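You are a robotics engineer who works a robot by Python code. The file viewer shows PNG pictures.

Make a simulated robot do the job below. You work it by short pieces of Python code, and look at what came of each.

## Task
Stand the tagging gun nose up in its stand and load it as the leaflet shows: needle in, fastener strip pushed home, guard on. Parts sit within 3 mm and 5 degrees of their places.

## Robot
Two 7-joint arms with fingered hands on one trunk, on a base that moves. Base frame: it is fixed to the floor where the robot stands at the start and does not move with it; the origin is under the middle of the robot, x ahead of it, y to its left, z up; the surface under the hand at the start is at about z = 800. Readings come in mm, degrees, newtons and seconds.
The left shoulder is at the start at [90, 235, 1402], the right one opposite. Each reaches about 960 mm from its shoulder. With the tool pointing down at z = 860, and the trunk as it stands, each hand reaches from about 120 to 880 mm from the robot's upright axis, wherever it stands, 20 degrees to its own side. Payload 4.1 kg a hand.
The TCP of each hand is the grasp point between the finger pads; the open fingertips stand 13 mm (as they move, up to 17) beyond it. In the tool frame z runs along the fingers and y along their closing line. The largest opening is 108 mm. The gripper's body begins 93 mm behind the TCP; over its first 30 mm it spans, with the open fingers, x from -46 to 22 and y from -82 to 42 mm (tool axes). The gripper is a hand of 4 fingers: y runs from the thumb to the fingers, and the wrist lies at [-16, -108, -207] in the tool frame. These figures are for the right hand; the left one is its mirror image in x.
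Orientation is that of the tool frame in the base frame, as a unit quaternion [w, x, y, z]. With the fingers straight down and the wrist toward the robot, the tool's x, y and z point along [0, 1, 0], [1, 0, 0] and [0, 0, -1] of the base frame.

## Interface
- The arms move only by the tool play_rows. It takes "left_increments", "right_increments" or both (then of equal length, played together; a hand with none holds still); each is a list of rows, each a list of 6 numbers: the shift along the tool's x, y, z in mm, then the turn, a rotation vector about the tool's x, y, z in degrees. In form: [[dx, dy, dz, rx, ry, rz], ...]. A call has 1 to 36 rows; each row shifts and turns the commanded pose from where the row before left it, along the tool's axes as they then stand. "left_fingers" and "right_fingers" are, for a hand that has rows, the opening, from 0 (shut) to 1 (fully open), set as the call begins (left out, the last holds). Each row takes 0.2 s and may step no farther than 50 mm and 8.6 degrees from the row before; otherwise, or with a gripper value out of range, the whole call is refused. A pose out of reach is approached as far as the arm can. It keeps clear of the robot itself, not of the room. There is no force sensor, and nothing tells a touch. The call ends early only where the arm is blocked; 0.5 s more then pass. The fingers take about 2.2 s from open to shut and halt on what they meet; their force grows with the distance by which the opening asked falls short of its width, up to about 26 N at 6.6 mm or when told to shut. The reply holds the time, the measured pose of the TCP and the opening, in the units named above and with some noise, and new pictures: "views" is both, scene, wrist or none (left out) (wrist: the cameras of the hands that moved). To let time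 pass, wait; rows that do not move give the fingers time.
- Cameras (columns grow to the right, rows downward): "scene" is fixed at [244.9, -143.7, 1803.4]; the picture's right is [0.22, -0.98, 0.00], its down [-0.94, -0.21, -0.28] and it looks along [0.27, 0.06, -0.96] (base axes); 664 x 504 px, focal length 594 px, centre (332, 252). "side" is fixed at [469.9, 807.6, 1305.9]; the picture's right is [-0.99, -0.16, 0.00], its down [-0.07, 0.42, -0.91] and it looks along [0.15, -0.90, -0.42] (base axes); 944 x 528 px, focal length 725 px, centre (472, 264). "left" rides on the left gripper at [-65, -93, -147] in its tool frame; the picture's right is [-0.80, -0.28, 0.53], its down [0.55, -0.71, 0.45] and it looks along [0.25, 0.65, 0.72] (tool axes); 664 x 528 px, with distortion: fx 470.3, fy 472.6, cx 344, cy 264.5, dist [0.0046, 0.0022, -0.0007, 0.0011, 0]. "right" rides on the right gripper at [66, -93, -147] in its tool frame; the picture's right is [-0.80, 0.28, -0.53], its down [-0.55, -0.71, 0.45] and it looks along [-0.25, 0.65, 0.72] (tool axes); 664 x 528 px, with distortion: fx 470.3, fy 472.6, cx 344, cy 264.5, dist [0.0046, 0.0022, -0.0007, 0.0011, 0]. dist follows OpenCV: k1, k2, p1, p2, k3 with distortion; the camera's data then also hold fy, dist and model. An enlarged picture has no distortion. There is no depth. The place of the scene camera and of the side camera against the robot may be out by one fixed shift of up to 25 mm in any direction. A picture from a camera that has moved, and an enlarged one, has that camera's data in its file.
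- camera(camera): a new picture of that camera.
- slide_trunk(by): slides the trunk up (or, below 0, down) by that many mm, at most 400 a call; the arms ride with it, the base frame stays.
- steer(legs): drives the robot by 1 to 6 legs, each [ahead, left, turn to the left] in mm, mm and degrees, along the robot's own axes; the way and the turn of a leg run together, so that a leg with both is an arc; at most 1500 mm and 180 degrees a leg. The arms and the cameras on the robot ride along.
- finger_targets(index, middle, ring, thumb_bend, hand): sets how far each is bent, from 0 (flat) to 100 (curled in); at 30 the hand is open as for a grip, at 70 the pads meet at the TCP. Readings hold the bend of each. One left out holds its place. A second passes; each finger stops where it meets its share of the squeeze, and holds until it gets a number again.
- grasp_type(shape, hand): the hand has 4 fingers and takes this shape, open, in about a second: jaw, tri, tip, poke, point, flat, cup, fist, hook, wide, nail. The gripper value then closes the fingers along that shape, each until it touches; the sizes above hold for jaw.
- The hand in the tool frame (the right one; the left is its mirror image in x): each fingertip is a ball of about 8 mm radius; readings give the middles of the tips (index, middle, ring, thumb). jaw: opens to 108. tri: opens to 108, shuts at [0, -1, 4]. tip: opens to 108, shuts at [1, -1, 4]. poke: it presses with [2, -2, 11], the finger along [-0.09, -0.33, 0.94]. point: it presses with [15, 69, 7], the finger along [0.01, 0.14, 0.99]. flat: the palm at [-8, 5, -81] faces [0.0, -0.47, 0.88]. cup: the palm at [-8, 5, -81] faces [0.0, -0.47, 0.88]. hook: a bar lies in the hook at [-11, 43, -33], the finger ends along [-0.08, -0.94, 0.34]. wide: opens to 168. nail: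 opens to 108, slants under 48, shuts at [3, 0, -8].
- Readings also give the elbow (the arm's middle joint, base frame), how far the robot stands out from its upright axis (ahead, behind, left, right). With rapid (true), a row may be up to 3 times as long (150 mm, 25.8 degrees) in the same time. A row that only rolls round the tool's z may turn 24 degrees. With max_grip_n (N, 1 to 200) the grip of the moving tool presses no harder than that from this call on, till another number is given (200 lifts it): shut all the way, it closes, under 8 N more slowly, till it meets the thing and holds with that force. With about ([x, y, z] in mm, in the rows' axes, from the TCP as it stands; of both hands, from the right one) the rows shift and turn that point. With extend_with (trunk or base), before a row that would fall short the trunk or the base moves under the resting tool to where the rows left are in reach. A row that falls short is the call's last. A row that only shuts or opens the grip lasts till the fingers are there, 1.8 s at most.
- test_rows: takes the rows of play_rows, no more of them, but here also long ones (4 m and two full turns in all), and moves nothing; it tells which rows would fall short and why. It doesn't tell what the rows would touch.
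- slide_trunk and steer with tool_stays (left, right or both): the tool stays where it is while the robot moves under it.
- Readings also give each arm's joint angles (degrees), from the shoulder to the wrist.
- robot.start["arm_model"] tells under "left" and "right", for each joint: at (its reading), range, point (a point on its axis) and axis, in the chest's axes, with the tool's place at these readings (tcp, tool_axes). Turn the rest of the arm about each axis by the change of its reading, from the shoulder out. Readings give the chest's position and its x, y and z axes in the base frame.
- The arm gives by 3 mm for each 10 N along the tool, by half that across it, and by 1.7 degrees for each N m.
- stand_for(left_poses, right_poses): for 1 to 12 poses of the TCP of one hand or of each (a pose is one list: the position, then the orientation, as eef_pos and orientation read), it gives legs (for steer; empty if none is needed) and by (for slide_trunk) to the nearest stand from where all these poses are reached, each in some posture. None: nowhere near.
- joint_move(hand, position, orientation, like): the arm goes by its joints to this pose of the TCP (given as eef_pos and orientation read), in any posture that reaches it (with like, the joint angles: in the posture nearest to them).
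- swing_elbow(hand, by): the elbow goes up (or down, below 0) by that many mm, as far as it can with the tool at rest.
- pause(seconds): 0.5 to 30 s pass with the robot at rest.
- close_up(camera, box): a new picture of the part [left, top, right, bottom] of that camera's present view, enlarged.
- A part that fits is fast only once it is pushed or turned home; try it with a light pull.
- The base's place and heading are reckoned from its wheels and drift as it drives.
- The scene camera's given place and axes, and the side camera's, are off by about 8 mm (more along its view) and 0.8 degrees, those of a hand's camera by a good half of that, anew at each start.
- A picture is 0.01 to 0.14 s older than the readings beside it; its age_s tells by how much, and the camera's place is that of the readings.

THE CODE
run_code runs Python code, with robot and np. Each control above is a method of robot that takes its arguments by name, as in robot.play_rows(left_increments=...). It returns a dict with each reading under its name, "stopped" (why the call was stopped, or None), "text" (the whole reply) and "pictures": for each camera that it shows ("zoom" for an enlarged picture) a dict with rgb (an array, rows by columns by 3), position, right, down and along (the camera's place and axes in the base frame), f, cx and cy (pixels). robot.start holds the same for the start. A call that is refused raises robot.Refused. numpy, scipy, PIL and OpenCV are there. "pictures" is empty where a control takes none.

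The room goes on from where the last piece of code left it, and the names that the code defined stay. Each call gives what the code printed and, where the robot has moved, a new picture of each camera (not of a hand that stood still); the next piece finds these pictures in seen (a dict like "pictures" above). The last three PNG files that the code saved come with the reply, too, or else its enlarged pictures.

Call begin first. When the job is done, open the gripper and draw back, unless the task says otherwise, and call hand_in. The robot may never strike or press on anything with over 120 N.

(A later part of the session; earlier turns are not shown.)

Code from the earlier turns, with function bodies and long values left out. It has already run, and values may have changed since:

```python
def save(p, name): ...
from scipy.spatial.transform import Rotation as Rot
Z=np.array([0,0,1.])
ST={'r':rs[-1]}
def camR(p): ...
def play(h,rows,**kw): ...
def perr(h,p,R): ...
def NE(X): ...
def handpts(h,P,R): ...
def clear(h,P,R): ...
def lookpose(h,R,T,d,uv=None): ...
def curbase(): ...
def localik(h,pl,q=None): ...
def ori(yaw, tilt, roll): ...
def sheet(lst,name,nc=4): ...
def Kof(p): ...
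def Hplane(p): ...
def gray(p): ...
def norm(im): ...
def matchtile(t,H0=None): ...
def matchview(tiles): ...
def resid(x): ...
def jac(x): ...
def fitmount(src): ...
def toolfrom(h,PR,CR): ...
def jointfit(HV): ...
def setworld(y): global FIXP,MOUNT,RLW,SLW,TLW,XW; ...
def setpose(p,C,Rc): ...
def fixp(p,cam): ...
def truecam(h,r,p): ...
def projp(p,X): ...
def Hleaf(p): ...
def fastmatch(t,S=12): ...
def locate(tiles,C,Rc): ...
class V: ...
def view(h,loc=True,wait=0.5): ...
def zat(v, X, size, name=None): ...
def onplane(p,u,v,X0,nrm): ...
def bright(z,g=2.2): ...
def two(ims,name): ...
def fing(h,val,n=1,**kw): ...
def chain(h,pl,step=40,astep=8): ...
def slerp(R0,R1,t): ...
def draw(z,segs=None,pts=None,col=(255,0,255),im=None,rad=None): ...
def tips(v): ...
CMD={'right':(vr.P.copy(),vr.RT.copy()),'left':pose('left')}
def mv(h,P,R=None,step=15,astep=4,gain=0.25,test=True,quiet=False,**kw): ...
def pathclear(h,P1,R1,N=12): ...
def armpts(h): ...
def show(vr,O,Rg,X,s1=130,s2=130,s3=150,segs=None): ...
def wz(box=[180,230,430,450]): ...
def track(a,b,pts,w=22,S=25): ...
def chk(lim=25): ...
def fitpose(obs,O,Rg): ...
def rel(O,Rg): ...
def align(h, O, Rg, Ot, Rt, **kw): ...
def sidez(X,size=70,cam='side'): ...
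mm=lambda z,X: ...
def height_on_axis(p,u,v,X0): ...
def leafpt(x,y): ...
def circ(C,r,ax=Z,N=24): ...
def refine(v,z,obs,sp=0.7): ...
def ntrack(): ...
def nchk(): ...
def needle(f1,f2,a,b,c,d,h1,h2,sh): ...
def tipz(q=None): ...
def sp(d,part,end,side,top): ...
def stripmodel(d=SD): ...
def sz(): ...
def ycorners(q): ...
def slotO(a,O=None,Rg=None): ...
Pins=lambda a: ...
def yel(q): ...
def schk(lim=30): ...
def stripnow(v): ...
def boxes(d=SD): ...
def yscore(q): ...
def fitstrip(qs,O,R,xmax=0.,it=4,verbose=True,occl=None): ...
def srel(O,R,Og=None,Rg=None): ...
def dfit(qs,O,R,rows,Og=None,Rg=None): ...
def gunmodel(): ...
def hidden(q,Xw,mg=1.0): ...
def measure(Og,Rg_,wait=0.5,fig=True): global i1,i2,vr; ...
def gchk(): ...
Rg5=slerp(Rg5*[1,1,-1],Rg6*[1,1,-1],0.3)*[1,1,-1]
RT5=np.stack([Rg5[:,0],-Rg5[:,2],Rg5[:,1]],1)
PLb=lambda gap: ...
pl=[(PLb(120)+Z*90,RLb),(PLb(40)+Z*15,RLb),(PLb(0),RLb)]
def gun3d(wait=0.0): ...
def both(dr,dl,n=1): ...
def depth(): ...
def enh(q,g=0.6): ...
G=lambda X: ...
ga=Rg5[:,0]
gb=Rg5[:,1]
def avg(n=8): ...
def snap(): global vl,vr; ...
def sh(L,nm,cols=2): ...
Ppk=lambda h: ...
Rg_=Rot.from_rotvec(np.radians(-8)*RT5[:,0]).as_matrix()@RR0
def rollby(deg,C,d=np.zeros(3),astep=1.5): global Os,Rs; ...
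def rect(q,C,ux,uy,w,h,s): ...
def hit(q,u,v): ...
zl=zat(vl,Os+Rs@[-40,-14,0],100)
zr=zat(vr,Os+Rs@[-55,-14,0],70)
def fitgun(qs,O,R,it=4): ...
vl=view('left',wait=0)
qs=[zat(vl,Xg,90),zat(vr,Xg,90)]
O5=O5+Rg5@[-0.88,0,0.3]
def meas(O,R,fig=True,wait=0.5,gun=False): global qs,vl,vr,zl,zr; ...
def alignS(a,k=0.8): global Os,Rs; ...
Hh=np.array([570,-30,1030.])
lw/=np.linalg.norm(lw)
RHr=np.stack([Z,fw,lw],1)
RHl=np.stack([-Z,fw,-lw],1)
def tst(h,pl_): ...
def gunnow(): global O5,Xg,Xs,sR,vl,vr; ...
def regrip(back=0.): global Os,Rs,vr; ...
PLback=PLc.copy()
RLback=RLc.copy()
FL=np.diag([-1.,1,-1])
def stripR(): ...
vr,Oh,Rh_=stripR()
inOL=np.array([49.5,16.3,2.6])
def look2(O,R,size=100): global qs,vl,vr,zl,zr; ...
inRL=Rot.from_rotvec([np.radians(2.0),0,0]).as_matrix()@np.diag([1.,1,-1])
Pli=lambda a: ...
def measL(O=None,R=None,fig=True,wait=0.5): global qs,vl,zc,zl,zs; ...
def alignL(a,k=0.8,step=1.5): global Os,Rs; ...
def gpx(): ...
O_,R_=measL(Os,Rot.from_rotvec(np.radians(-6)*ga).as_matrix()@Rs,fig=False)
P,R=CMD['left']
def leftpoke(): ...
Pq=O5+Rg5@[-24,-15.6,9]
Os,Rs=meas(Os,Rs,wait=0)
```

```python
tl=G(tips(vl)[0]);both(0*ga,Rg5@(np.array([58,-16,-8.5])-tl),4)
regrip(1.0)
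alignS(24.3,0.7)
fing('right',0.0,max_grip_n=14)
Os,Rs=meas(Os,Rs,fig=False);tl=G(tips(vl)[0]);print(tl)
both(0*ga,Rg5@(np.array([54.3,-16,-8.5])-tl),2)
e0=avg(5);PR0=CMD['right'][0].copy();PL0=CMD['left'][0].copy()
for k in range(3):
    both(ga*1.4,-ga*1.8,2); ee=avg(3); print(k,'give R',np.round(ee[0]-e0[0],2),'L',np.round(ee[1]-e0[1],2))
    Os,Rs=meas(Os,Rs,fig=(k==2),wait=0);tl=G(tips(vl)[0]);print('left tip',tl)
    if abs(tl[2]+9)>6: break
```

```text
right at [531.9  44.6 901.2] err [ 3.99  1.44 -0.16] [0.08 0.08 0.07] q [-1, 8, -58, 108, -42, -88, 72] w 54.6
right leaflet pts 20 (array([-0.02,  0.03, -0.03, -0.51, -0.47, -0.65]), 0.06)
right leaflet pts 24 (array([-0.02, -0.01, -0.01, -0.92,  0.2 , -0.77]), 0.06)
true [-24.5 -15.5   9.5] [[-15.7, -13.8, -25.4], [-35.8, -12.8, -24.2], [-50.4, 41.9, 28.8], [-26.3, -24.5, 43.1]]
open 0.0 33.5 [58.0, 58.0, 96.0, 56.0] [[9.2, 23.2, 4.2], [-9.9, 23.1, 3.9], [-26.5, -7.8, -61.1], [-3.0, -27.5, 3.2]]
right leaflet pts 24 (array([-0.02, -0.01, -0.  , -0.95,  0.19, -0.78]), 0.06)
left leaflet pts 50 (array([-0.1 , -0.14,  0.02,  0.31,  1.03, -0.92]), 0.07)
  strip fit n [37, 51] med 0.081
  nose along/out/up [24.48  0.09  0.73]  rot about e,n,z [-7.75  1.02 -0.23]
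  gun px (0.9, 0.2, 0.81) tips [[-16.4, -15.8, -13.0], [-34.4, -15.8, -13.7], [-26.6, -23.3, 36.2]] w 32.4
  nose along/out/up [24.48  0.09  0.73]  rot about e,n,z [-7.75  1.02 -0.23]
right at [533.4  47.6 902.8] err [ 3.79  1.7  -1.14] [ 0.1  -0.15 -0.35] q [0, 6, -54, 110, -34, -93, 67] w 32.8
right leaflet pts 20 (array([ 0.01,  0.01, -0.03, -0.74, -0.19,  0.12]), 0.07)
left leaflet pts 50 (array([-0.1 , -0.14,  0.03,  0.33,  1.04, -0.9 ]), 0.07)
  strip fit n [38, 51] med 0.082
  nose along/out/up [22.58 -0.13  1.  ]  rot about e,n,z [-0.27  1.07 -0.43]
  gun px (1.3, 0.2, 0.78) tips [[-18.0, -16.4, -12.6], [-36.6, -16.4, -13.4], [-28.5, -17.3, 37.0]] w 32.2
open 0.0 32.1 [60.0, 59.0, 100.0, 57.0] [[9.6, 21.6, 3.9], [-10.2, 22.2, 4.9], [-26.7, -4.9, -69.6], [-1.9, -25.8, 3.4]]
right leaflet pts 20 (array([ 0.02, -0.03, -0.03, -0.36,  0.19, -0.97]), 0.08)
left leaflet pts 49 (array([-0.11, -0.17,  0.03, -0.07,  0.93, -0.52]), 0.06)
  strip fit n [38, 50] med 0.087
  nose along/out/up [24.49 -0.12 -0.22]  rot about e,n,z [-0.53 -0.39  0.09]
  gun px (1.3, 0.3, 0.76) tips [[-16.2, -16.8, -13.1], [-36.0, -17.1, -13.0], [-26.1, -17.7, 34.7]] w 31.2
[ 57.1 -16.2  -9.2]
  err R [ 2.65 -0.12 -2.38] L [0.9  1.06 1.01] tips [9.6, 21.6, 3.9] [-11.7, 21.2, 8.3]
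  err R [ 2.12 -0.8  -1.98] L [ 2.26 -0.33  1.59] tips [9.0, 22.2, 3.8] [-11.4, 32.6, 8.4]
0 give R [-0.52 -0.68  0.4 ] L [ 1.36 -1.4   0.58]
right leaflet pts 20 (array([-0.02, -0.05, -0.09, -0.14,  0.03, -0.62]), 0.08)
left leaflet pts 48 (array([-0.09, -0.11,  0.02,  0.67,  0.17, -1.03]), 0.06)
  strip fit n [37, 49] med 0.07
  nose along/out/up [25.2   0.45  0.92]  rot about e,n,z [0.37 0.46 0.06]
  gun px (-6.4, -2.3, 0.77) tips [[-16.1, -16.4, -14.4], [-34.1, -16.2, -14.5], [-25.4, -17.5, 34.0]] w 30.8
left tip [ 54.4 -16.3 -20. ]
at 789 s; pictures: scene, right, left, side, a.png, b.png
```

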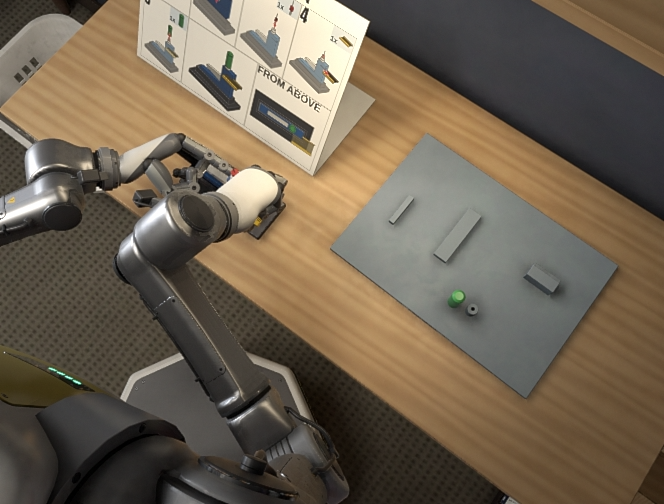

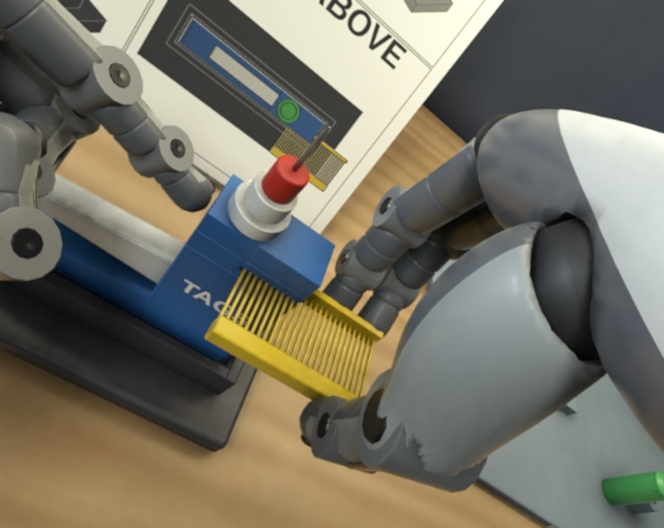

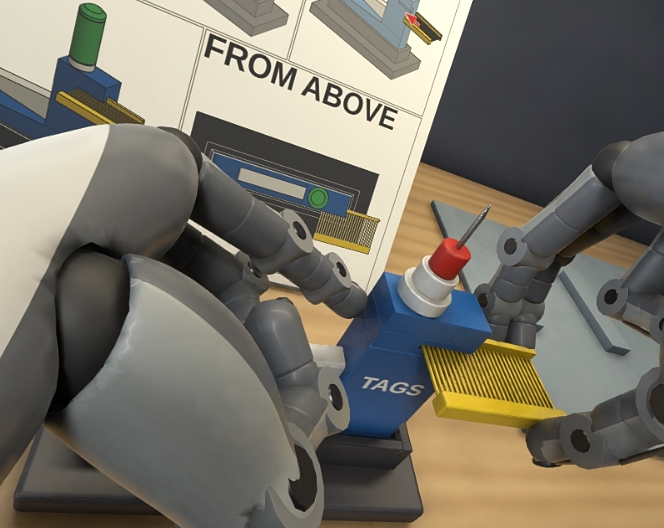

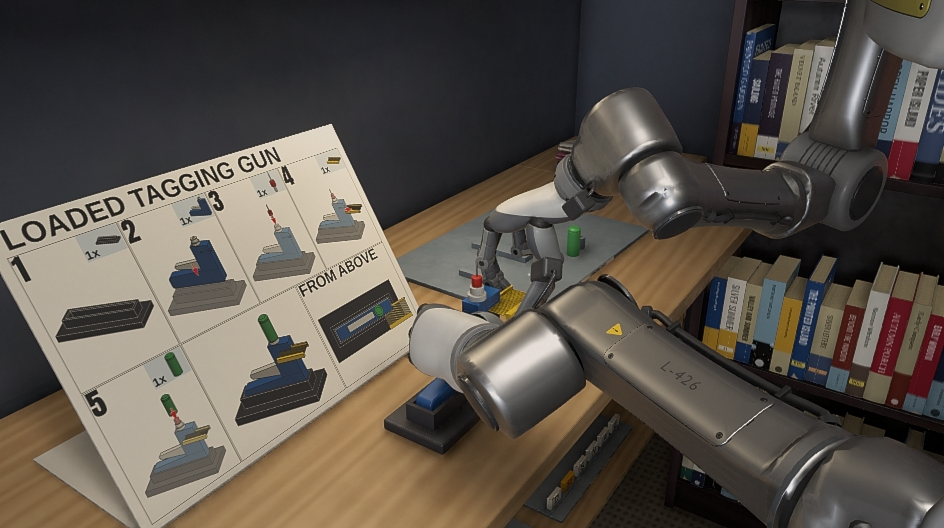

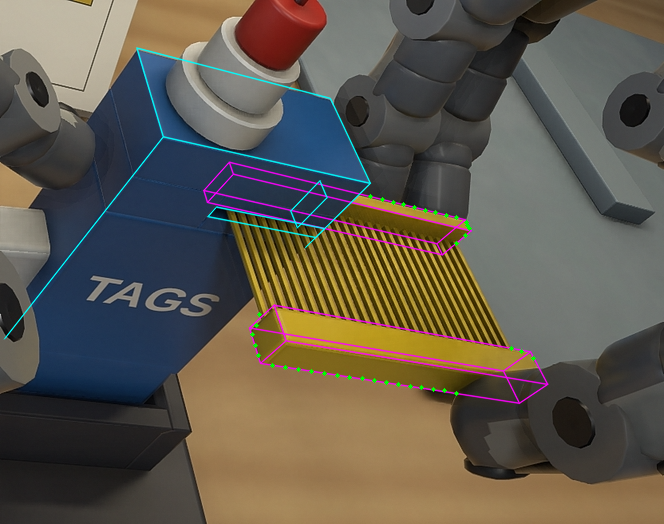

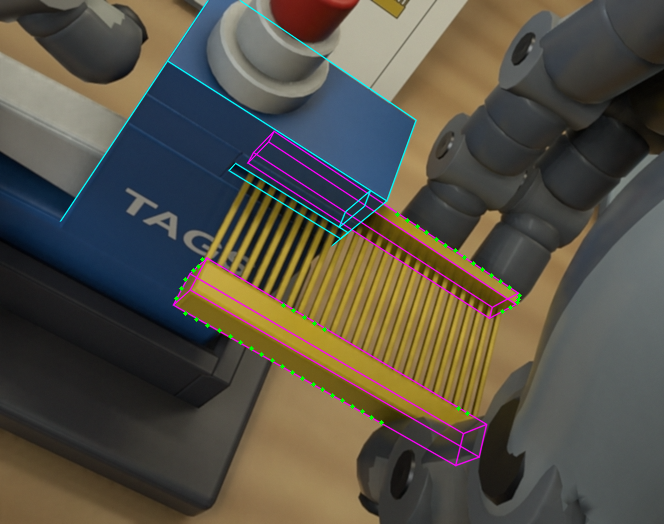

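```python
both(-ga*1.2,ga*7,3)
print(ST['r']['left_bend'],ST['r']['left_fingertips'],ST['r']['left_shape'])
for b_ in(76,76):
    r=robot.finger_targets(index=b_,hand='left');r=robot.pause(seconds=1);print(r['left_bend'],r['left_fingertips'][0])
r=robot.finger_targets(index=69,hand='left');r=robot.pause(seconds=1);ST['r']=r;print(r['left_bend'],r['left_fingertips'][0])
vl=view('left',wait=0);tl=G(tips(vl)[0]);print(tl)
```

```text
[48.0, 93.0, 95.0, 100.0] [[-11.4, 32.6, 8.4], [9.3, -4.1, -51.3], [27.3, -8.3, -59.8], [-6.2, -4.0, -43.7]] fingers
[76.0, 93.0, 95.0, 100.0] [-5.7, -5.7, -5.1]
[76.0, 93.0, 95.0, 100.0] [-5.7, -5.7, -5.1]
[68.0, 93.0, 95.0, 100.0] [-8.9, 8.9, 4.8]
left leaflet pts 50 (array([-0.13, -0.09,  0.06,  0.78, -0.2 , -0.98]), 0.06)
[ 61.9 -16.7   4.5]
at 797 s; pictures: scene, left, side, 2487_zoom.png, 2488_zoom.png
```

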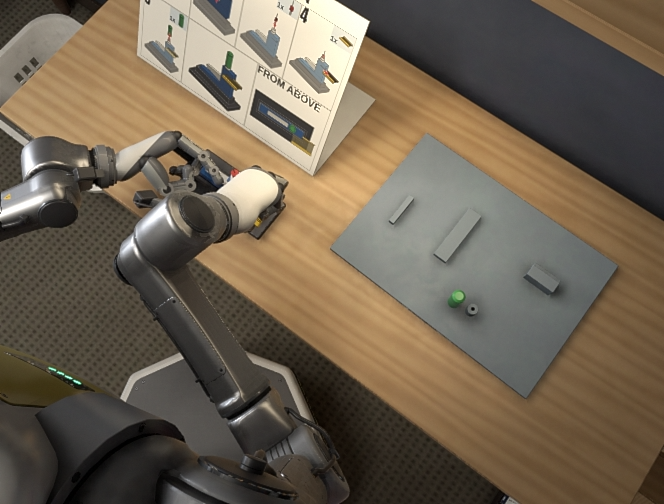

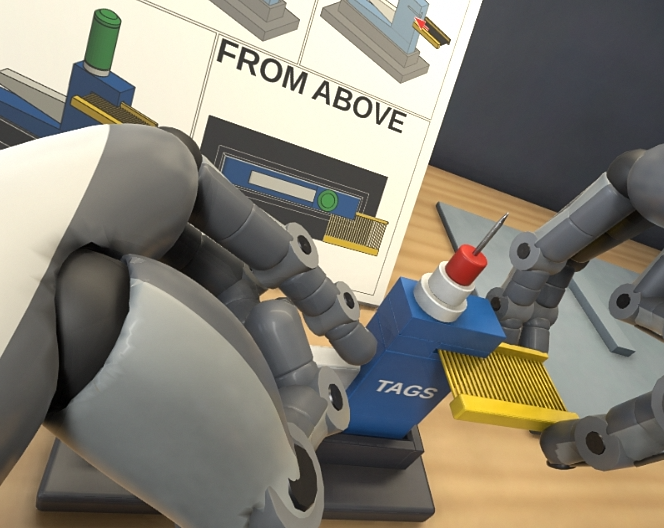

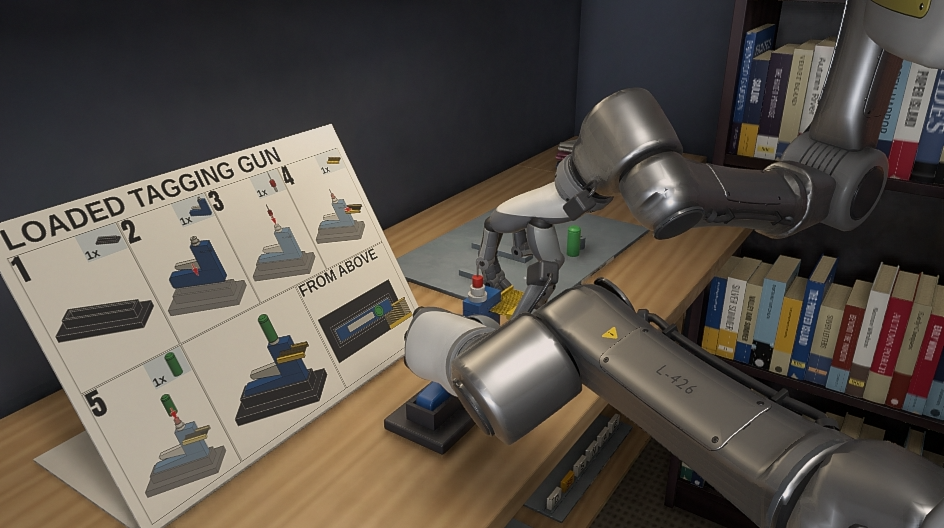

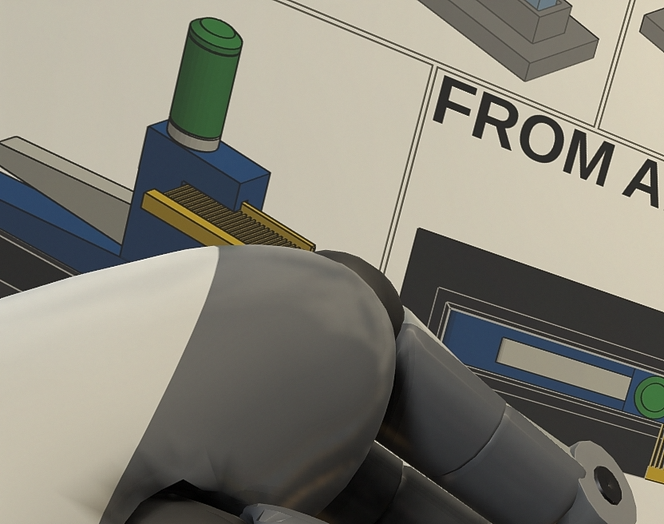

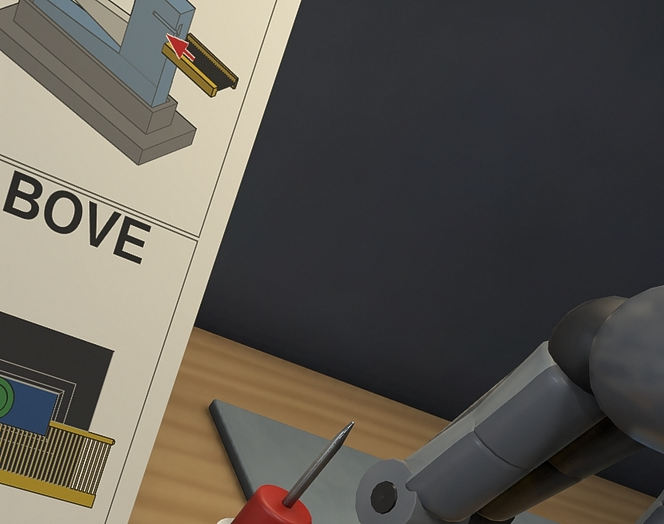

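```python
both(0*ga,Rg5@(np.array([58,-16,-8.5])-tl),4)
Os,Rs=meas(Os,Rs,fig=False);tl=G(tips(vl)[0]);print(tl)
both(0*ga,Rg5@(np.array([54.3,-16,-8.5])-tl),2)
e0=avg(5);PR0=CMD['right'][0].copy();PL0=CMD['left'][0].copy()
for k in range(3):
    both(ga*1.4,-ga*1.8,2); ee=avg(3); print(k,'give R',np.round(ee[0]-e0[0],2),'L',np.round(ee[1]-e0[1],2))
    Os,Rs=meas(Os,Rs,fig=True,wait=0);tl=G(tips(vl)[0]);print('left tip',tl)
    if abs(tl[2]+9)>6: break
both(-(CMD['right'][0]-PR0)*0.6,-(CMD['left'][0]-PL0)*1.1,4)
fing('right',0.45,max_grip_n=5)
both(-ga*3,ga*3,2)
Os,Rs=meas(Os,Rot.from_rotvec(np.radians(-5)*ga).as_matrix()@RT5,fig=False,wait=1);sh([zl,zr],'c.png')
```

```text
right leaflet pts 18 (array([-0.  ,  0.01, -0.05, -0.39,  0.01, -0.74]), 0.07)
left leaflet pts 50 (array([-0.09, -0.17,  0.03,  0.52,  0.03, -0.44]), 0.07)
  strip fit n [35, 48] med 0.102
  nose along/out/up [24.86 -0.43  1.2 ]  rot about e,n,z [0.1  0.94 0.3 ]
  gun px (-0.1, 0.2, 0.77) tips [[-16.3, -16.5, -13.6], [-34.4, -16.4, -13.3], [-26.0, -17.9, 34.4]] w 30.4
[ 57.6 -15.9  -8.1]
  err R [ 2.47 -1.2  -1.71] L [ 2.95 -0.61 -0.18] tips [9.9, 22.0, 4.1] [-8.9, 9.0, 4.4]
  err R [ 2.38 -1.2  -2.5 ] L [ 3.55 -1.26  1.17] tips [8.9, 22.7, 4.3] [-7.7, 7.8, 3.8]
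0 give R [-0.09 -0.01 -0.8 ] L [ 0.6  -0.66  1.35]
right leaflet pts 18 (array([-0.06,  0.  , -0.07, -0.49,  0.03, -0.73]), 0.07)
left leaflet pts 49 (array([-0.  , -0.17,  0.02,  0.05,  0.5 , -0.44]), 0.07)
  strip fit n [38, 46] med 0.09
  nose along/out/up [24.33  1.68  0.68]  rot about e,n,z [-0.22  1.21 -1.43]
  gun px (-9.0, -4.1, 0.77) tips [[-16.1, -17.5, -14.4], [-34.7, -16.5, -13.4], [-25.3, -18.1, 34.5]] w 30.7
left tip [ 54.9 -16.   -7.2]
  err R [ 0.93 -1.4  -2.71] L [ 5.59 -2.37  0.  ] tips [9.1, 21.4, 3.9] [-10.8, 4.9, 3.8]
1 give R [-1.54 -0.21 -1.  ] L [ 2.63 -1.76  0.18]
right leaflet pts 20 (array([ 0.02,  0.02, -0.06, -1.05,  0.22, -0.9 ]), 0.06)
left leaflet pts 46 (array([-0.1 , -0.13,  0.06,  0.26,  0.14,  0.09]), 0.07)
  strip fit n [35, 47] med 0.067
  nose along/out/up [23.33 -0.6   1.04]  rot about e,n,z [-0.82  1.44 -0.58]
  gun px (21.4, -5.8, 0.82) tips [[-16.4, -17.6, -12.9], [-34.7, -17.2, -11.3], [-25.9, -18.0, 35.8]] w 30.8
left tip [ 53.2 -14.1  -5.9]
  err R [-0.28 -1.34 -2.25] L [ 6.96 -2.6  -0.19] tips [9.1, 21.4, 3.9] [-10.8, 4.9, 3.8]
2 give R [-2.74 -0.14 -0.55] L [ 4.01 -2.   -0.01]
right leaflet pts 21 (array([ 0.  , -0.  , -0.04, -0.89,  0.62, -0.32]), 0.08)
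left leaflet pts 46 (array([-0.1 , -0.18,  0.05,  0.15,  0.17,  0.09]), 0.06)
  strip fit n [37, 45] med 0.08
  nose along/out/up [23.06 -0.48  0.97]  rot about e,n,z [-0.93  1.34 -0.95]
  gun px (23.2, -6.9, 0.84) tips [[-16.2, -17.4, -12.7], [-34.4, -16.9, -11.1], [-25.6, -17.7, 36.0]] w 30.8
left tip [ 53.  -13.8  -5.7]
open 0.45 47.4 [52.0, 52.0, 96.0, 52.0] [[9.4, 32.0, 4.4], [-10.2, 30.7, 4.1], [-26.7, -6.9, -61.2], [-3.3, -33.6, 3.2]]
right leaflet pts 19 (array([ 0.02,  0.02,  0.01, -0.51, -0.04, -0.59]), 0.09)
left leaflet pts 47 (array([-0.05, -0.08, -0.  , -0.33,  0.42, -0.34]), 0.08)
  strip fit n [41, 66] med 0.079
  nose along/out/up [23.57  1.29 -1.47]  rot about e,n,z [-8.67 -1.25 -0.15]
  gun px (1.8, -1.1, 0.92) tips [[-18.1, -16.6, -24.1], [-37.6, -15.6, -22.1], [-28.6, -17.5, 41.9]] w 47.6
at 815 s; pictures: scene, right, left, side, a.png, b.png, c.png
```

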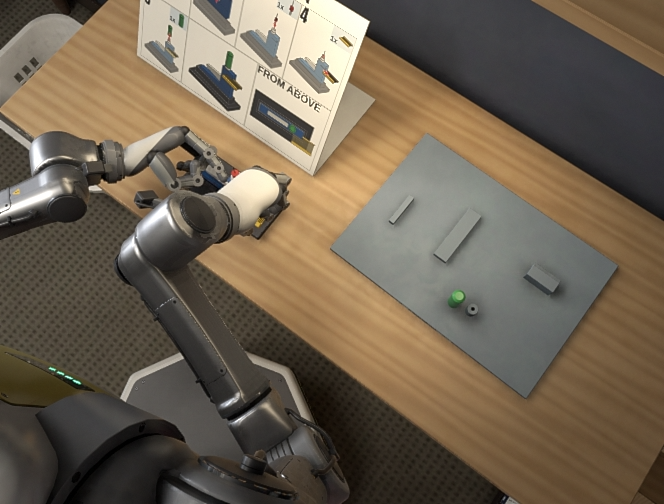

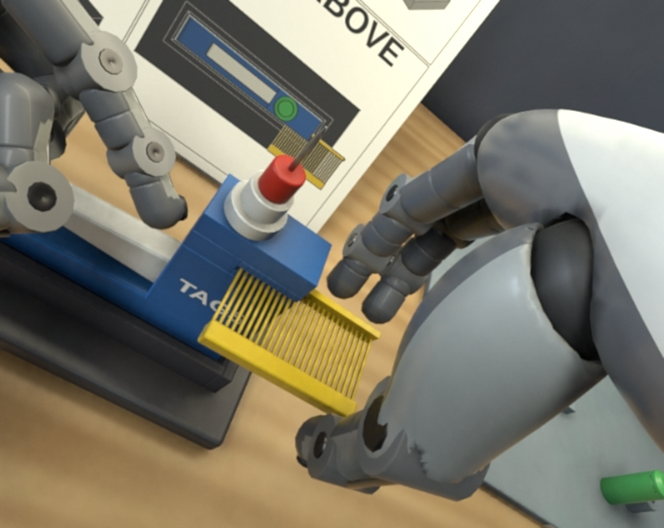

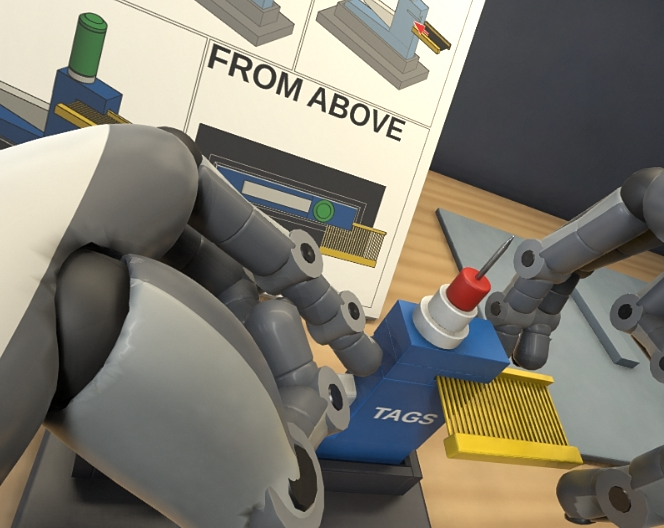

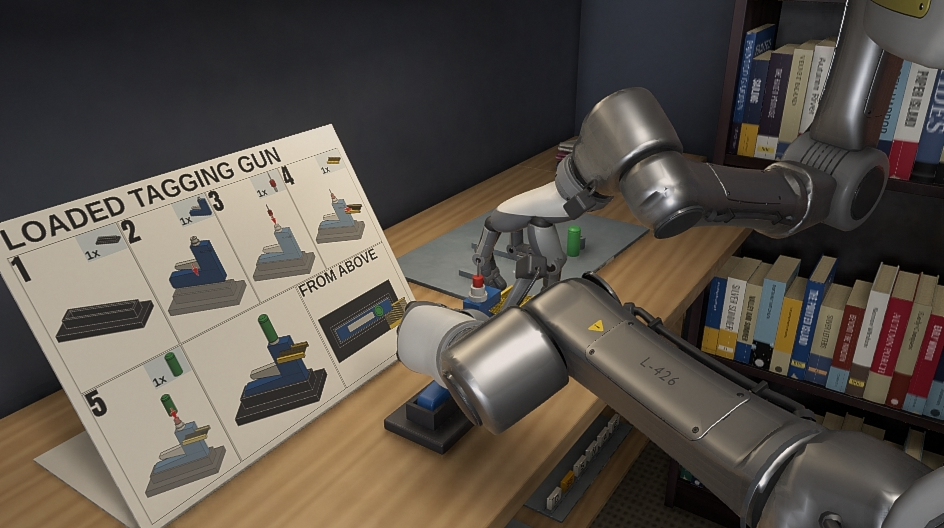

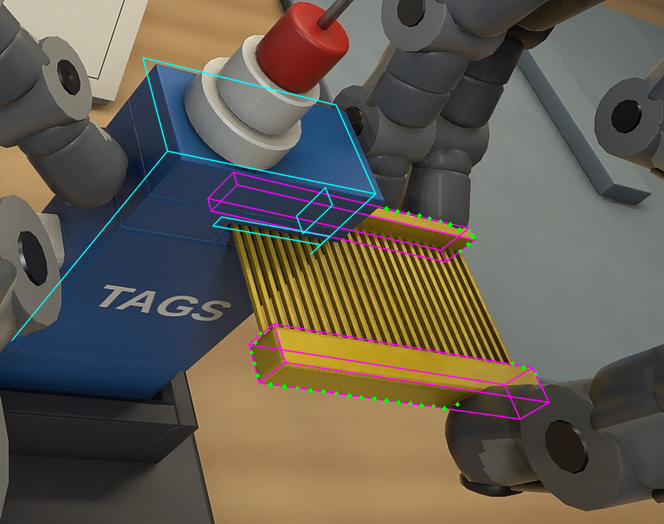

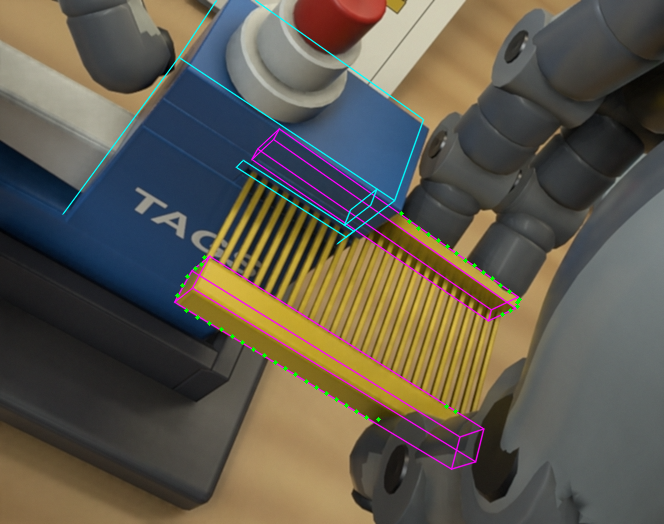

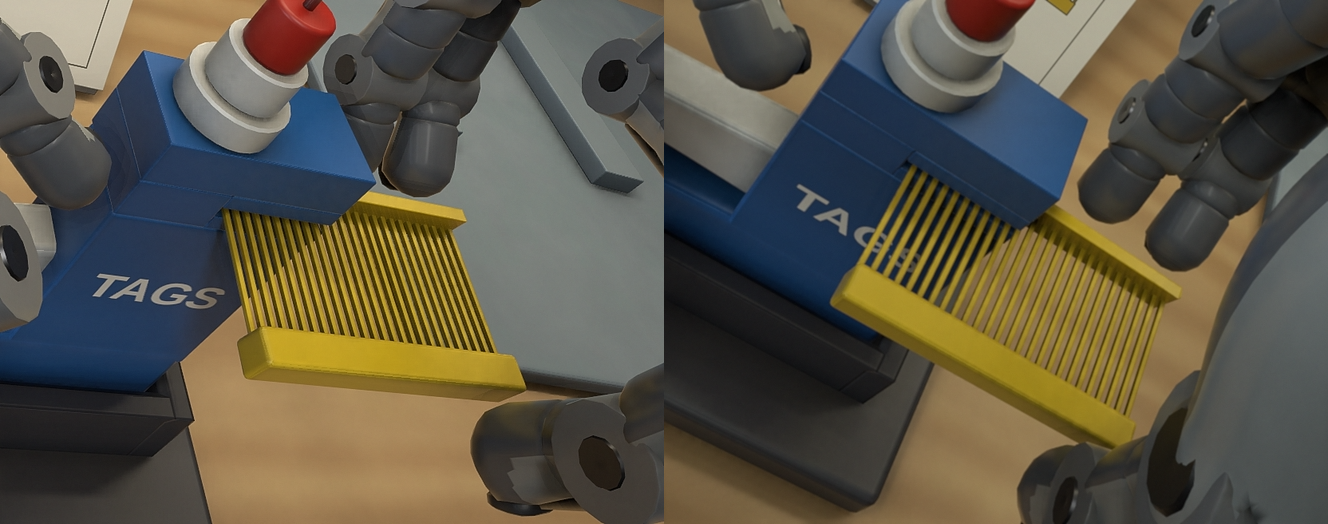

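```python
both(0*ga,ga*4,2)
gunnow()
Os=slotO(24.5)+gb*0.3;Rs=Rot.from_rotvec(np.radians(-8.1)*ga+np.radians(0.8)*RT5[:,1]).as_matrix()@RT5
Os,Rs=meas(Os,Rs,fig=False,wait=0)
regrip(0.8)
alignS(11,0.7);Os,Rs=meas(Os,Rs,fig=False)
alignS(-8,0.7);Os,Rs=meas(Os,Rs,fig=True)
inO=vr.RT.T@(Os-vr.P);inR=vr.RT.T@Rs;print('in hand',inO,np.round(inR,3))
```

```text
right leaflet pts 19 (array([ 0.  ,  0.03, -0.01, -0.4 ,  0.1 , -0.62]), 0.07)
left leaflet pts 49 (array([-0.01, -0.12,  0.04,  0.63, -0.07, -0.6 ]), 0.07)
  gun fit n 140 med 0.071 slot shift [-0.43 -0.03 -0.02] rot a,b,c [0.86 0.4  0.17]
right leaflet pts 19 (array([ 0.  ,  0.03, -0.01, -0.41,  0.09, -0.62]), 0.07)
left leaflet pts 49 (array([-0.01, -0.12,  0.04,  0.63, -0.07, -0.61]), 0.07)
  strip fit n [43, 59] med 0.095
  nose along/out/up [24.56  0.05  0.84]  rot about e,n,z [-8.02  0.93  0.59]
  gun px (-0.0, -0.0, 1.0) tips [[-17.6, -16.6, -24.1], [-37.2, -15.6, -22.1], [-28.1, -17.5, 41.9]] w 47.6
right at [531.1  45.7 899.5] err [ 3.17  2.98 -2.  ] [ 0.16 -0.02 -0.08] q [-1, 8, -57, 108, -42, -88, 72] w 47.6
right leaflet pts 19 (array([-0.04,  0.02,  0.03, -0.93, -0.35,  0.  ]), 0.07)
right leaflet pts 21 (array([-0.1 , -0.03, -0.07, -0.7 , -0.53, -0.42]), 0.07)
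true [-25.  -16.4   8.6] [[-17.0, -15.4, -24.0], [-37.1, -15.5, -22.7], [-49.6, 41.7, 28.2], [-27.1, -25.3, 41.3]]
open 0.0 34.9 [58.0, 58.0, 96.0, 56.0] [[8.9, 23.8, 3.8], [-8.6, 23.3, 4.3], [-26.8, -7.3, -61.0], [-1.8, -26.2, 3.4]]
right leaflet pts 20 (array([-0.1 , -0.02, -0.07, -0.71, -0.5 , -0.45]), 0.06)
left leaflet pts 49 (array([-0.01, -0.12,  0.04,  0.61, -0.03, -0.61]), 0.07)
  strip fit n [40, 48] med 0.029
  nose along/out/up [24.61  0.94  0.85]  rot about e,n,z [-6.87  0.83  0.39]
  gun px (-7.6, -2.4, 0.83) tips [[-17.2, -16.3, -15.8], [-34.7, -16.5, -14.6], [-26.4, -24.2, 33.7]] w 33.5
  nose along/out/up [24.61  0.94  0.85]  rot about e,n,z [-6.87  0.83  0.39]
right at [532.   46.4 902.4] err [ 2.79  0.94 -1.79] [ 0.15  0.06 -0.02] q [0, 6, -54, 110, -35, -92, 68] w 32.9
right leaflet pts 19 (array([ 0.  , -0.06, -0.01,  0.17, -0.22, -0.6 ]), 0.08)
left leaflet pts 48 (array([-0.01, -0.14,  0.04,  0.57, -0.09, -0.71]), 0.07)
  strip fit n [36, 52] med 0.075
  nose along/out/up [22.8   0.75  0.88]  rot about e,n,z [0.08 0.09 0.27]
  gun px (-0.6, 0.1, 0.84) tips [[-19.2, -16.5, -15.6], [-36.6, -16.6, -14.4], [-28.5, -18.5, 34.5]] w 33.6
right leaflet pts 17 (array([-0.08, -0.04, -0.02,  0.08,  0.04, -0.74]), 0.07)
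left leaflet pts 49 (array([-0.  , -0.12,  0.04,  0.61, -0.04, -0.61]), 0.07)
  strip fit n [41, 57] med 0.073
  nose along/out/up [10.3  -0.26  0.57]  rot about e,n,z [-2.26 -0.79  0.17]
  gun px (2.3, 0.6, 0.83) tips [[-30.2, -16.5, -13.9], [-49.3, -15.5, -13.4], [-40.7, -18.8, 35.2]] w 32.0
right leaflet pts 17 (array([ 0.09,  0.02, -0.01, -0.82,  0.16, -0.21]), 0.04)
left leaflet pts 48 (array([-0.  , -0.11,  0.04,  0.62, -0.09, -0.59]), 0.07)
  strip fit n [45, 68] med 0.079
  nose along/out/up [-8.33  1.33 -0.1 ]  rot about e,n,z [-0.56  0.59 -0.3 ]
  gun px (-0.2, 0.0, 0.85) tips [[-48.6, -18.0, -14.7], [-67.6, -18.1, -14.3], [-58.8, -18.2, 35.2]] w 33.9
in hand [50.14 14.88  1.04] [[ 1.    0.04 -0.03]
 [-0.04  1.    0.02]
 [-0.03  0.02 -1.  ]]
at 829 s; pictures: scene, right, left, side, a.png, b.png
```

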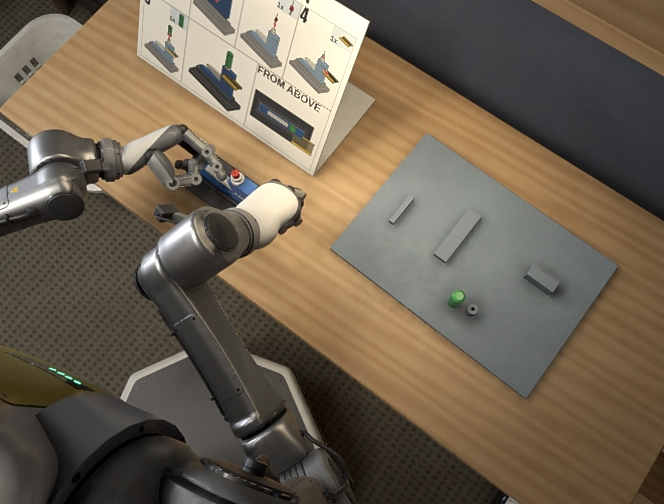

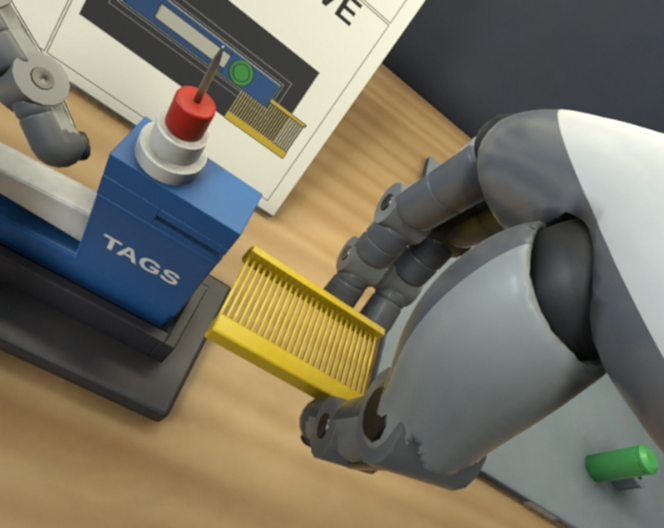

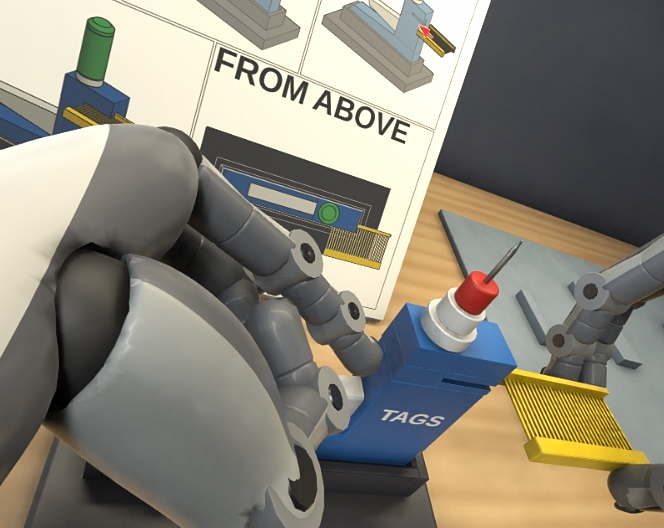

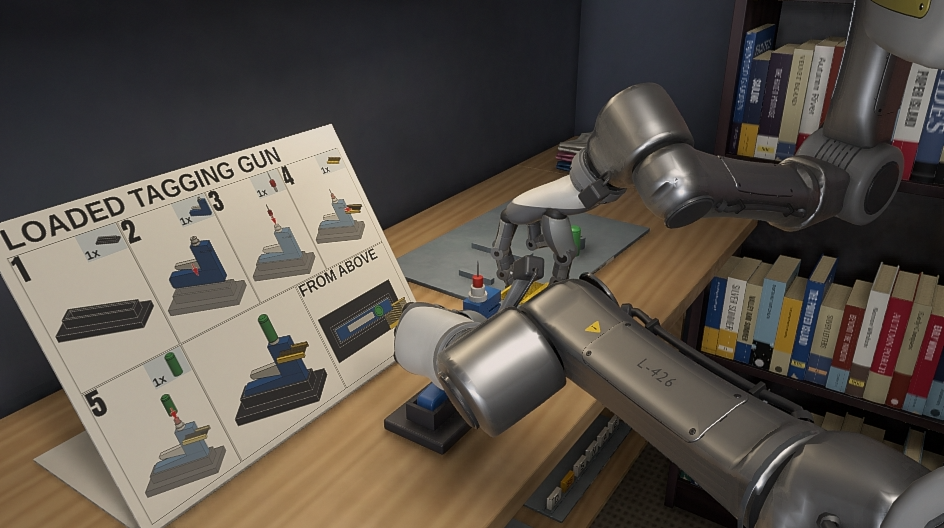

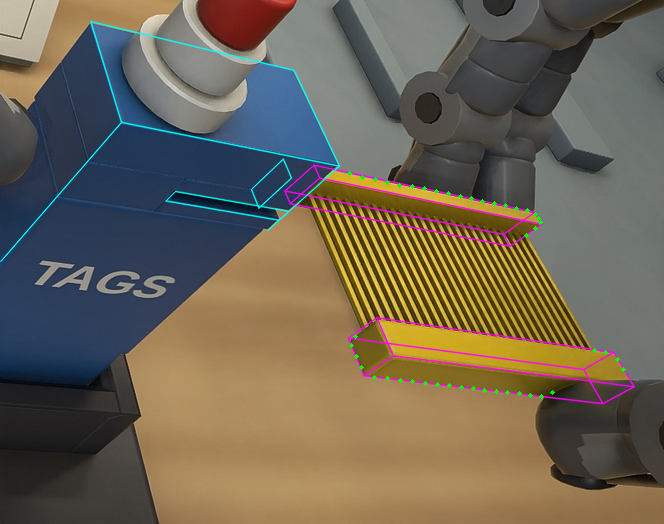

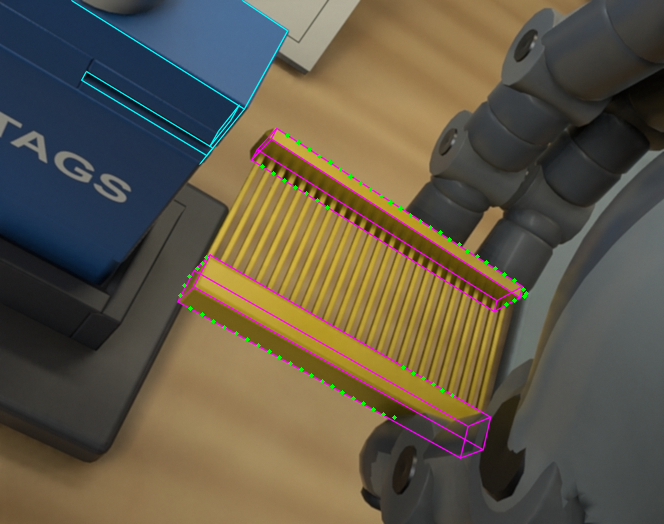

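```python
PLc,RLc=CMD['left']
mv('left',PLc+ga*35+Z*15,gain=0);mv('left',pl[0][0],gain=0)
Pr=CMD['right'][0]
mv('right',Pr-ga*25,gain=0,step=10);mv('right',Pr-ga*55+Z*70,gain=0,step=12)
mv('right',Hh-Z*19,RHr,gain=0,step=12,astep=3.5)
mv('left',Hh+lw*230+Z*50,RHl,gain=0)
ST['r']=robot.grasp_type(shape='tri',hand='left')
fing('left',0.6,max_grip_n=6)
vr,Oh,Rh_=stripR()
Of,Rf=Oh+Rh_@[-61.8,0,0],Rh_@FL
RLt=Rf@inRL.T;PLt=Of-RLt@inOL
mv('left',PLt+lw*100+Z*10,RLt,gain=0);mv('left',PLt-RLt[:,2]*35,RLt,gain=0,step=10)
look2(Of,Rf,120)
Of,Rf,rows=fitstrip(qs,Of,Rf,it=5,occl=lambda qi,bi,X:X[0]>-14 or (qi==0 and X[0]>-30))
RLt=Rf@inRL.T;PLt=Of-RLt@inOL
off=vl.P-CMD['left'][0];print(off,PLt)
mv('left',PLt-off-RLt[:,2]*20,RLt,gain=0,step=8,astep=2)
look2(Of,Rf,120);off=vl.P-CMD['left'][0];print(off)
```

```text
left at [592.6 163.9 909.7] err [ 0.05  2.71 -1.38] [ 0.17 -0.09 -0.08] q [2, 37, -42, 111, 51, -22, 45] w 33.2
left at [625.6 232.  992.3] err [-0.53  2.89  0.3 ] [ 0.18 -0.01  0.06] q [5, 51, -37, 120, 62, -23, 49] w 33.2
right at [509.2  -4.1 900.7] err [ 3.13  0.36 -2.42] [-0.13 -0.25 -0.14] q [-3, 14, -52, 117, -31, -92, 68] w 33.6
right at [497.2 -30.9 971.7] err [ 3.48  0.91 -1.36] [-0.06 -0.35 -0.29] q [-1, 15, -50, 130, -29, -102, 60] w 32.0
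right at [ 573.5  -29.5 1009.7] err [ 3.5  0.5 -1.3] [ 0.32 -0.37 -0.27] q [-6, 33, -17, 111, 115, -29, 6] w 32.0
left at [ 601.4  199.6 1079.3] err [-1.03  1.9  -0.7 ] [ 0.38 -0.31  0.25] q [-1, 47, -28, 124, 104, -11, 25] w 33.2
open 0.6 62.9 [46.0, 47.0, 95.0, 46.0] [[-9.6, 38.2, 3.8], [9.9, 39.6, 5.0], [27.0, -7.2, -59.8], [4.8, -39.2, 2.8]]
right leaflet pts 31 (array([ 0.08, -0.06,  0.04, -0.54,  1.14,  0.02]), 0.04)
left at [ 585.8   75.4 1053.1] err [-0.49  1.95 -2.66] [ 0.12 -0.1  -0.08] q [25, 47, -65, 122, 122, 23, 6] w 64.9
left at [ 575.4   11.4 1046.6] err [ 0.11  2.1  -0.25] [ 0.17 -0.16 -0.03] q [29, 39, -69, 118, 127, 28, 0] w 64.9
right leaflet pts 59 (array([ 0.01, -0.02,  0.07, -0.7 ,  0.88, -0.36]), 0.04)
left leaflet pts 19 (array([-0.02, -0.02,  0.03,  0.6 ,  0.5 ,  0.23]), 0.08)
tips in strip frame [[-19.3, 6.4, 1.4], [-1.5, 6.2, 1.1], [-11.0, -43.2, 0.6], [-59.8, 23.3, 38.0], [-39.0, 22.7, 38.0], [-45.0, -56.6, 35.5]]
  strip fit n [30, 54] med 0.103
[ 0.78  3.1  -0.04] [ 572.12  -26.32 1046.07]
left at [ 572.6   -6.9 1047.7] err [0.04 2.57 0.94] [ 0.39 -0.16 -0.12] q [31, 36, -71, 117, 130, 32, -4] w 64.9
right leaflet pts 57 (array([ 0.01, -0.02,  0.08, -0.61,  0.86, -0.32]), 0.04)
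left leaflet pts 13 (array([-0.03,  0.07,  0.03,  0.74,  0.19, -0.82]), 0.1)
tips in strip frame [[-19.2, 6.7, 1.3], [-1.4, 6.6, 1.0], [-10.4, -42.8, 1.8], [-59.4, 23.6, 19.1], [-38.6, 23.0, 19.2], [-44.8, -56.3, 16.9]]
[ 0.92  2.54 -0.5 ]
at 854 s; pictures: scene, right, left, side, a.png, b.png
```

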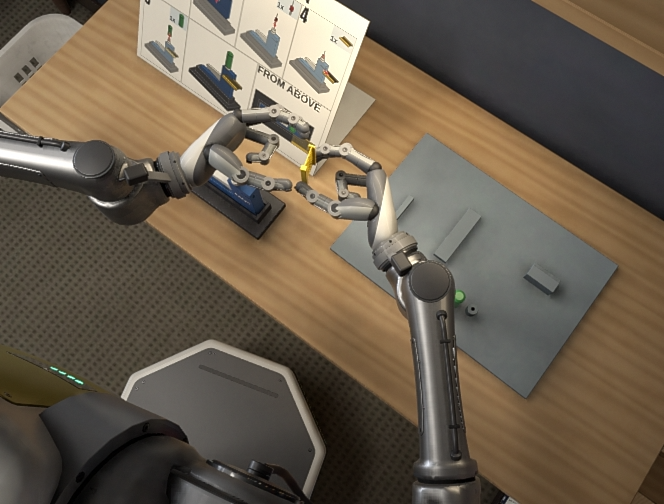

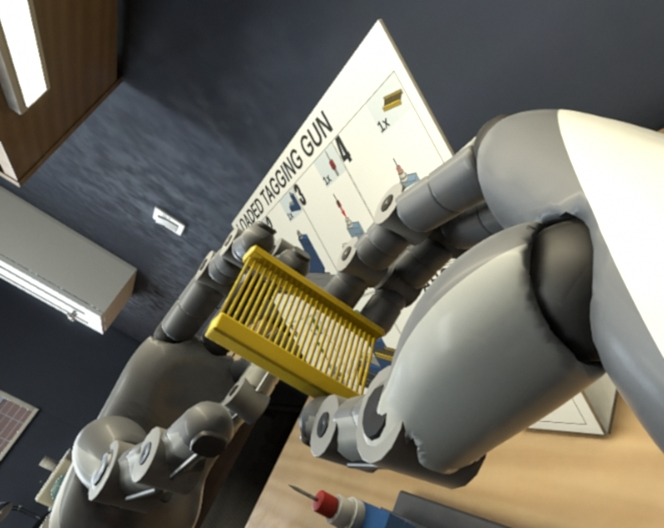

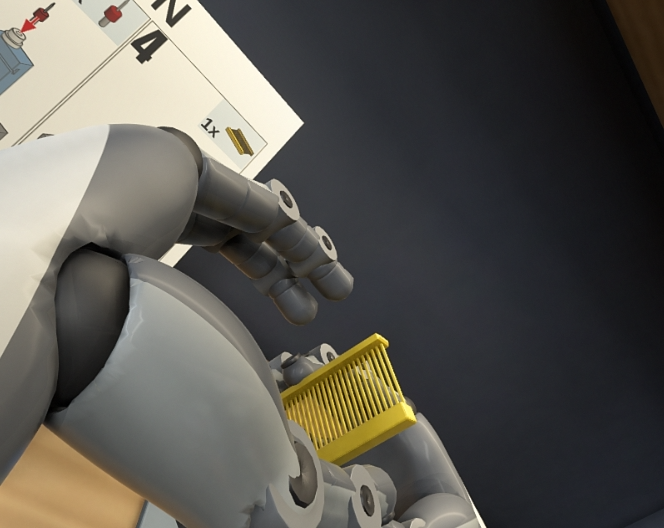

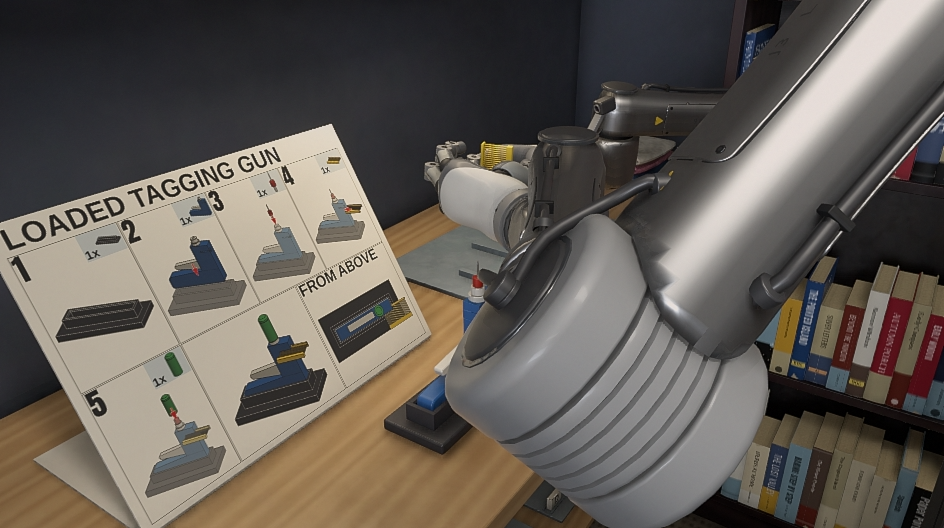

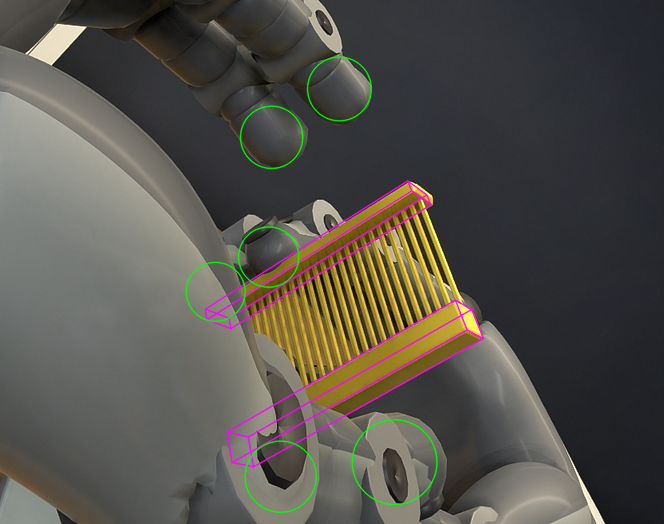

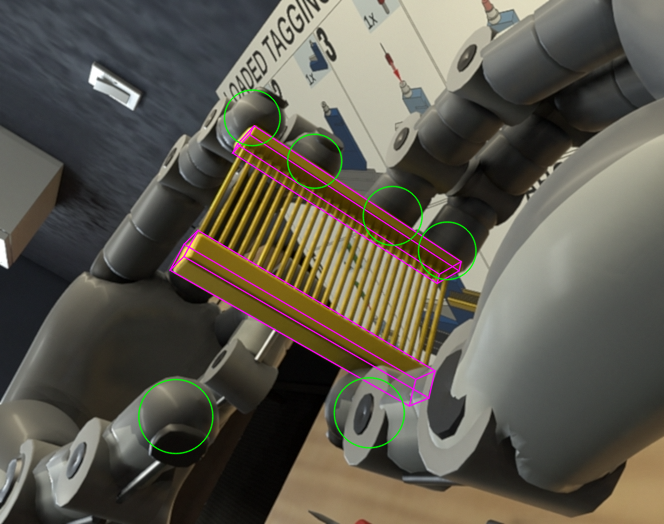

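```python
mv('left',PLt-off,RLt,gain=0,step=6)
fing('left',0.45)
look2(Of,Rf,100)
TT=(tips(vl)[[0,1,3]]-Of)@Rf;dz=-1.2-TT[:,2].mean();print(dz)
if abs(dz)>0.7: both(0*ga,Rf[:,2]*dz,1)
fing('left',0.0,max_grip_n=6)
ST['r']=robot.pause(seconds=1.0)
look2(Of,Rf,100);print(ST['r']['left_grip_width'],ST['r']['right_grip_width'],ST['r']['left_elbow'],ST['r']['right_elbow'])
```

```text
left at [ 571.5  -26.2 1045.5] err [ 0.3   2.67 -1.07] [ 0.39  0.07 -0.11] q [32, 34, -72, 116, 132, 33, -5] w 64.9
open 0.45 48.5 [52.0, 52.0, 95.0, 53.0] [[-8.8, 31.9, 3.9], [10.0, 31.9, 4.3], [27.6, -8.3, -59.4], [3.5, -31.9, 3.4]]
right leaflet pts 52 (array([ 0.01, -0.02,  0.08, -0.38,  0.47,  0.37]), 0.03)
left leaflet pts 6 (array([-0.08,  0.02,  0.06,  1.01, -0.16, -0.31]), 0.06)
tips in strip frame [[-21.0, 6.7, 1.9], [-1.4, 6.7, 1.0], [-10.4, -42.8, 1.7], [-58.0, 15.1, -1.2], [-39.2, 15.1, -1.5], [-45.5, -48.7, -2.8]]
0.6496861680632897
open 0.0 33.3 [57.0, 58.0, 98.0, 57.0] [[-8.9, 24.2, 4.7], [8.8, 24.4, 4.0], [26.9, -6.7, -65.6], [2.2, -25.7, 3.5]]
right leaflet pts 56 (array([ 0.  , -0.03,  0.08, -0.38,  0.5 ,  0.26]), 0.04)
left leaflet pts 6 (array([-0.02, -0.  ,  0.05,  0.97,  0.01, -0.24]), 0.05)
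tips in strip frame [[-19.4, 7.2, 1.3], [-2.7, 6.9, 0.4], [-10.3, -42.8, 1.8], [-58.1, 6.7, -2.0], [-40.3, 7.5, -1.5], [-46.8, -42.6, -2.6]]
33.0 32.6 [456.5, 515.9, 1119.9] [104.6, -287.2, 1069.0]
at 860 s; pictures: scene, left, side, a.png, b.png
```

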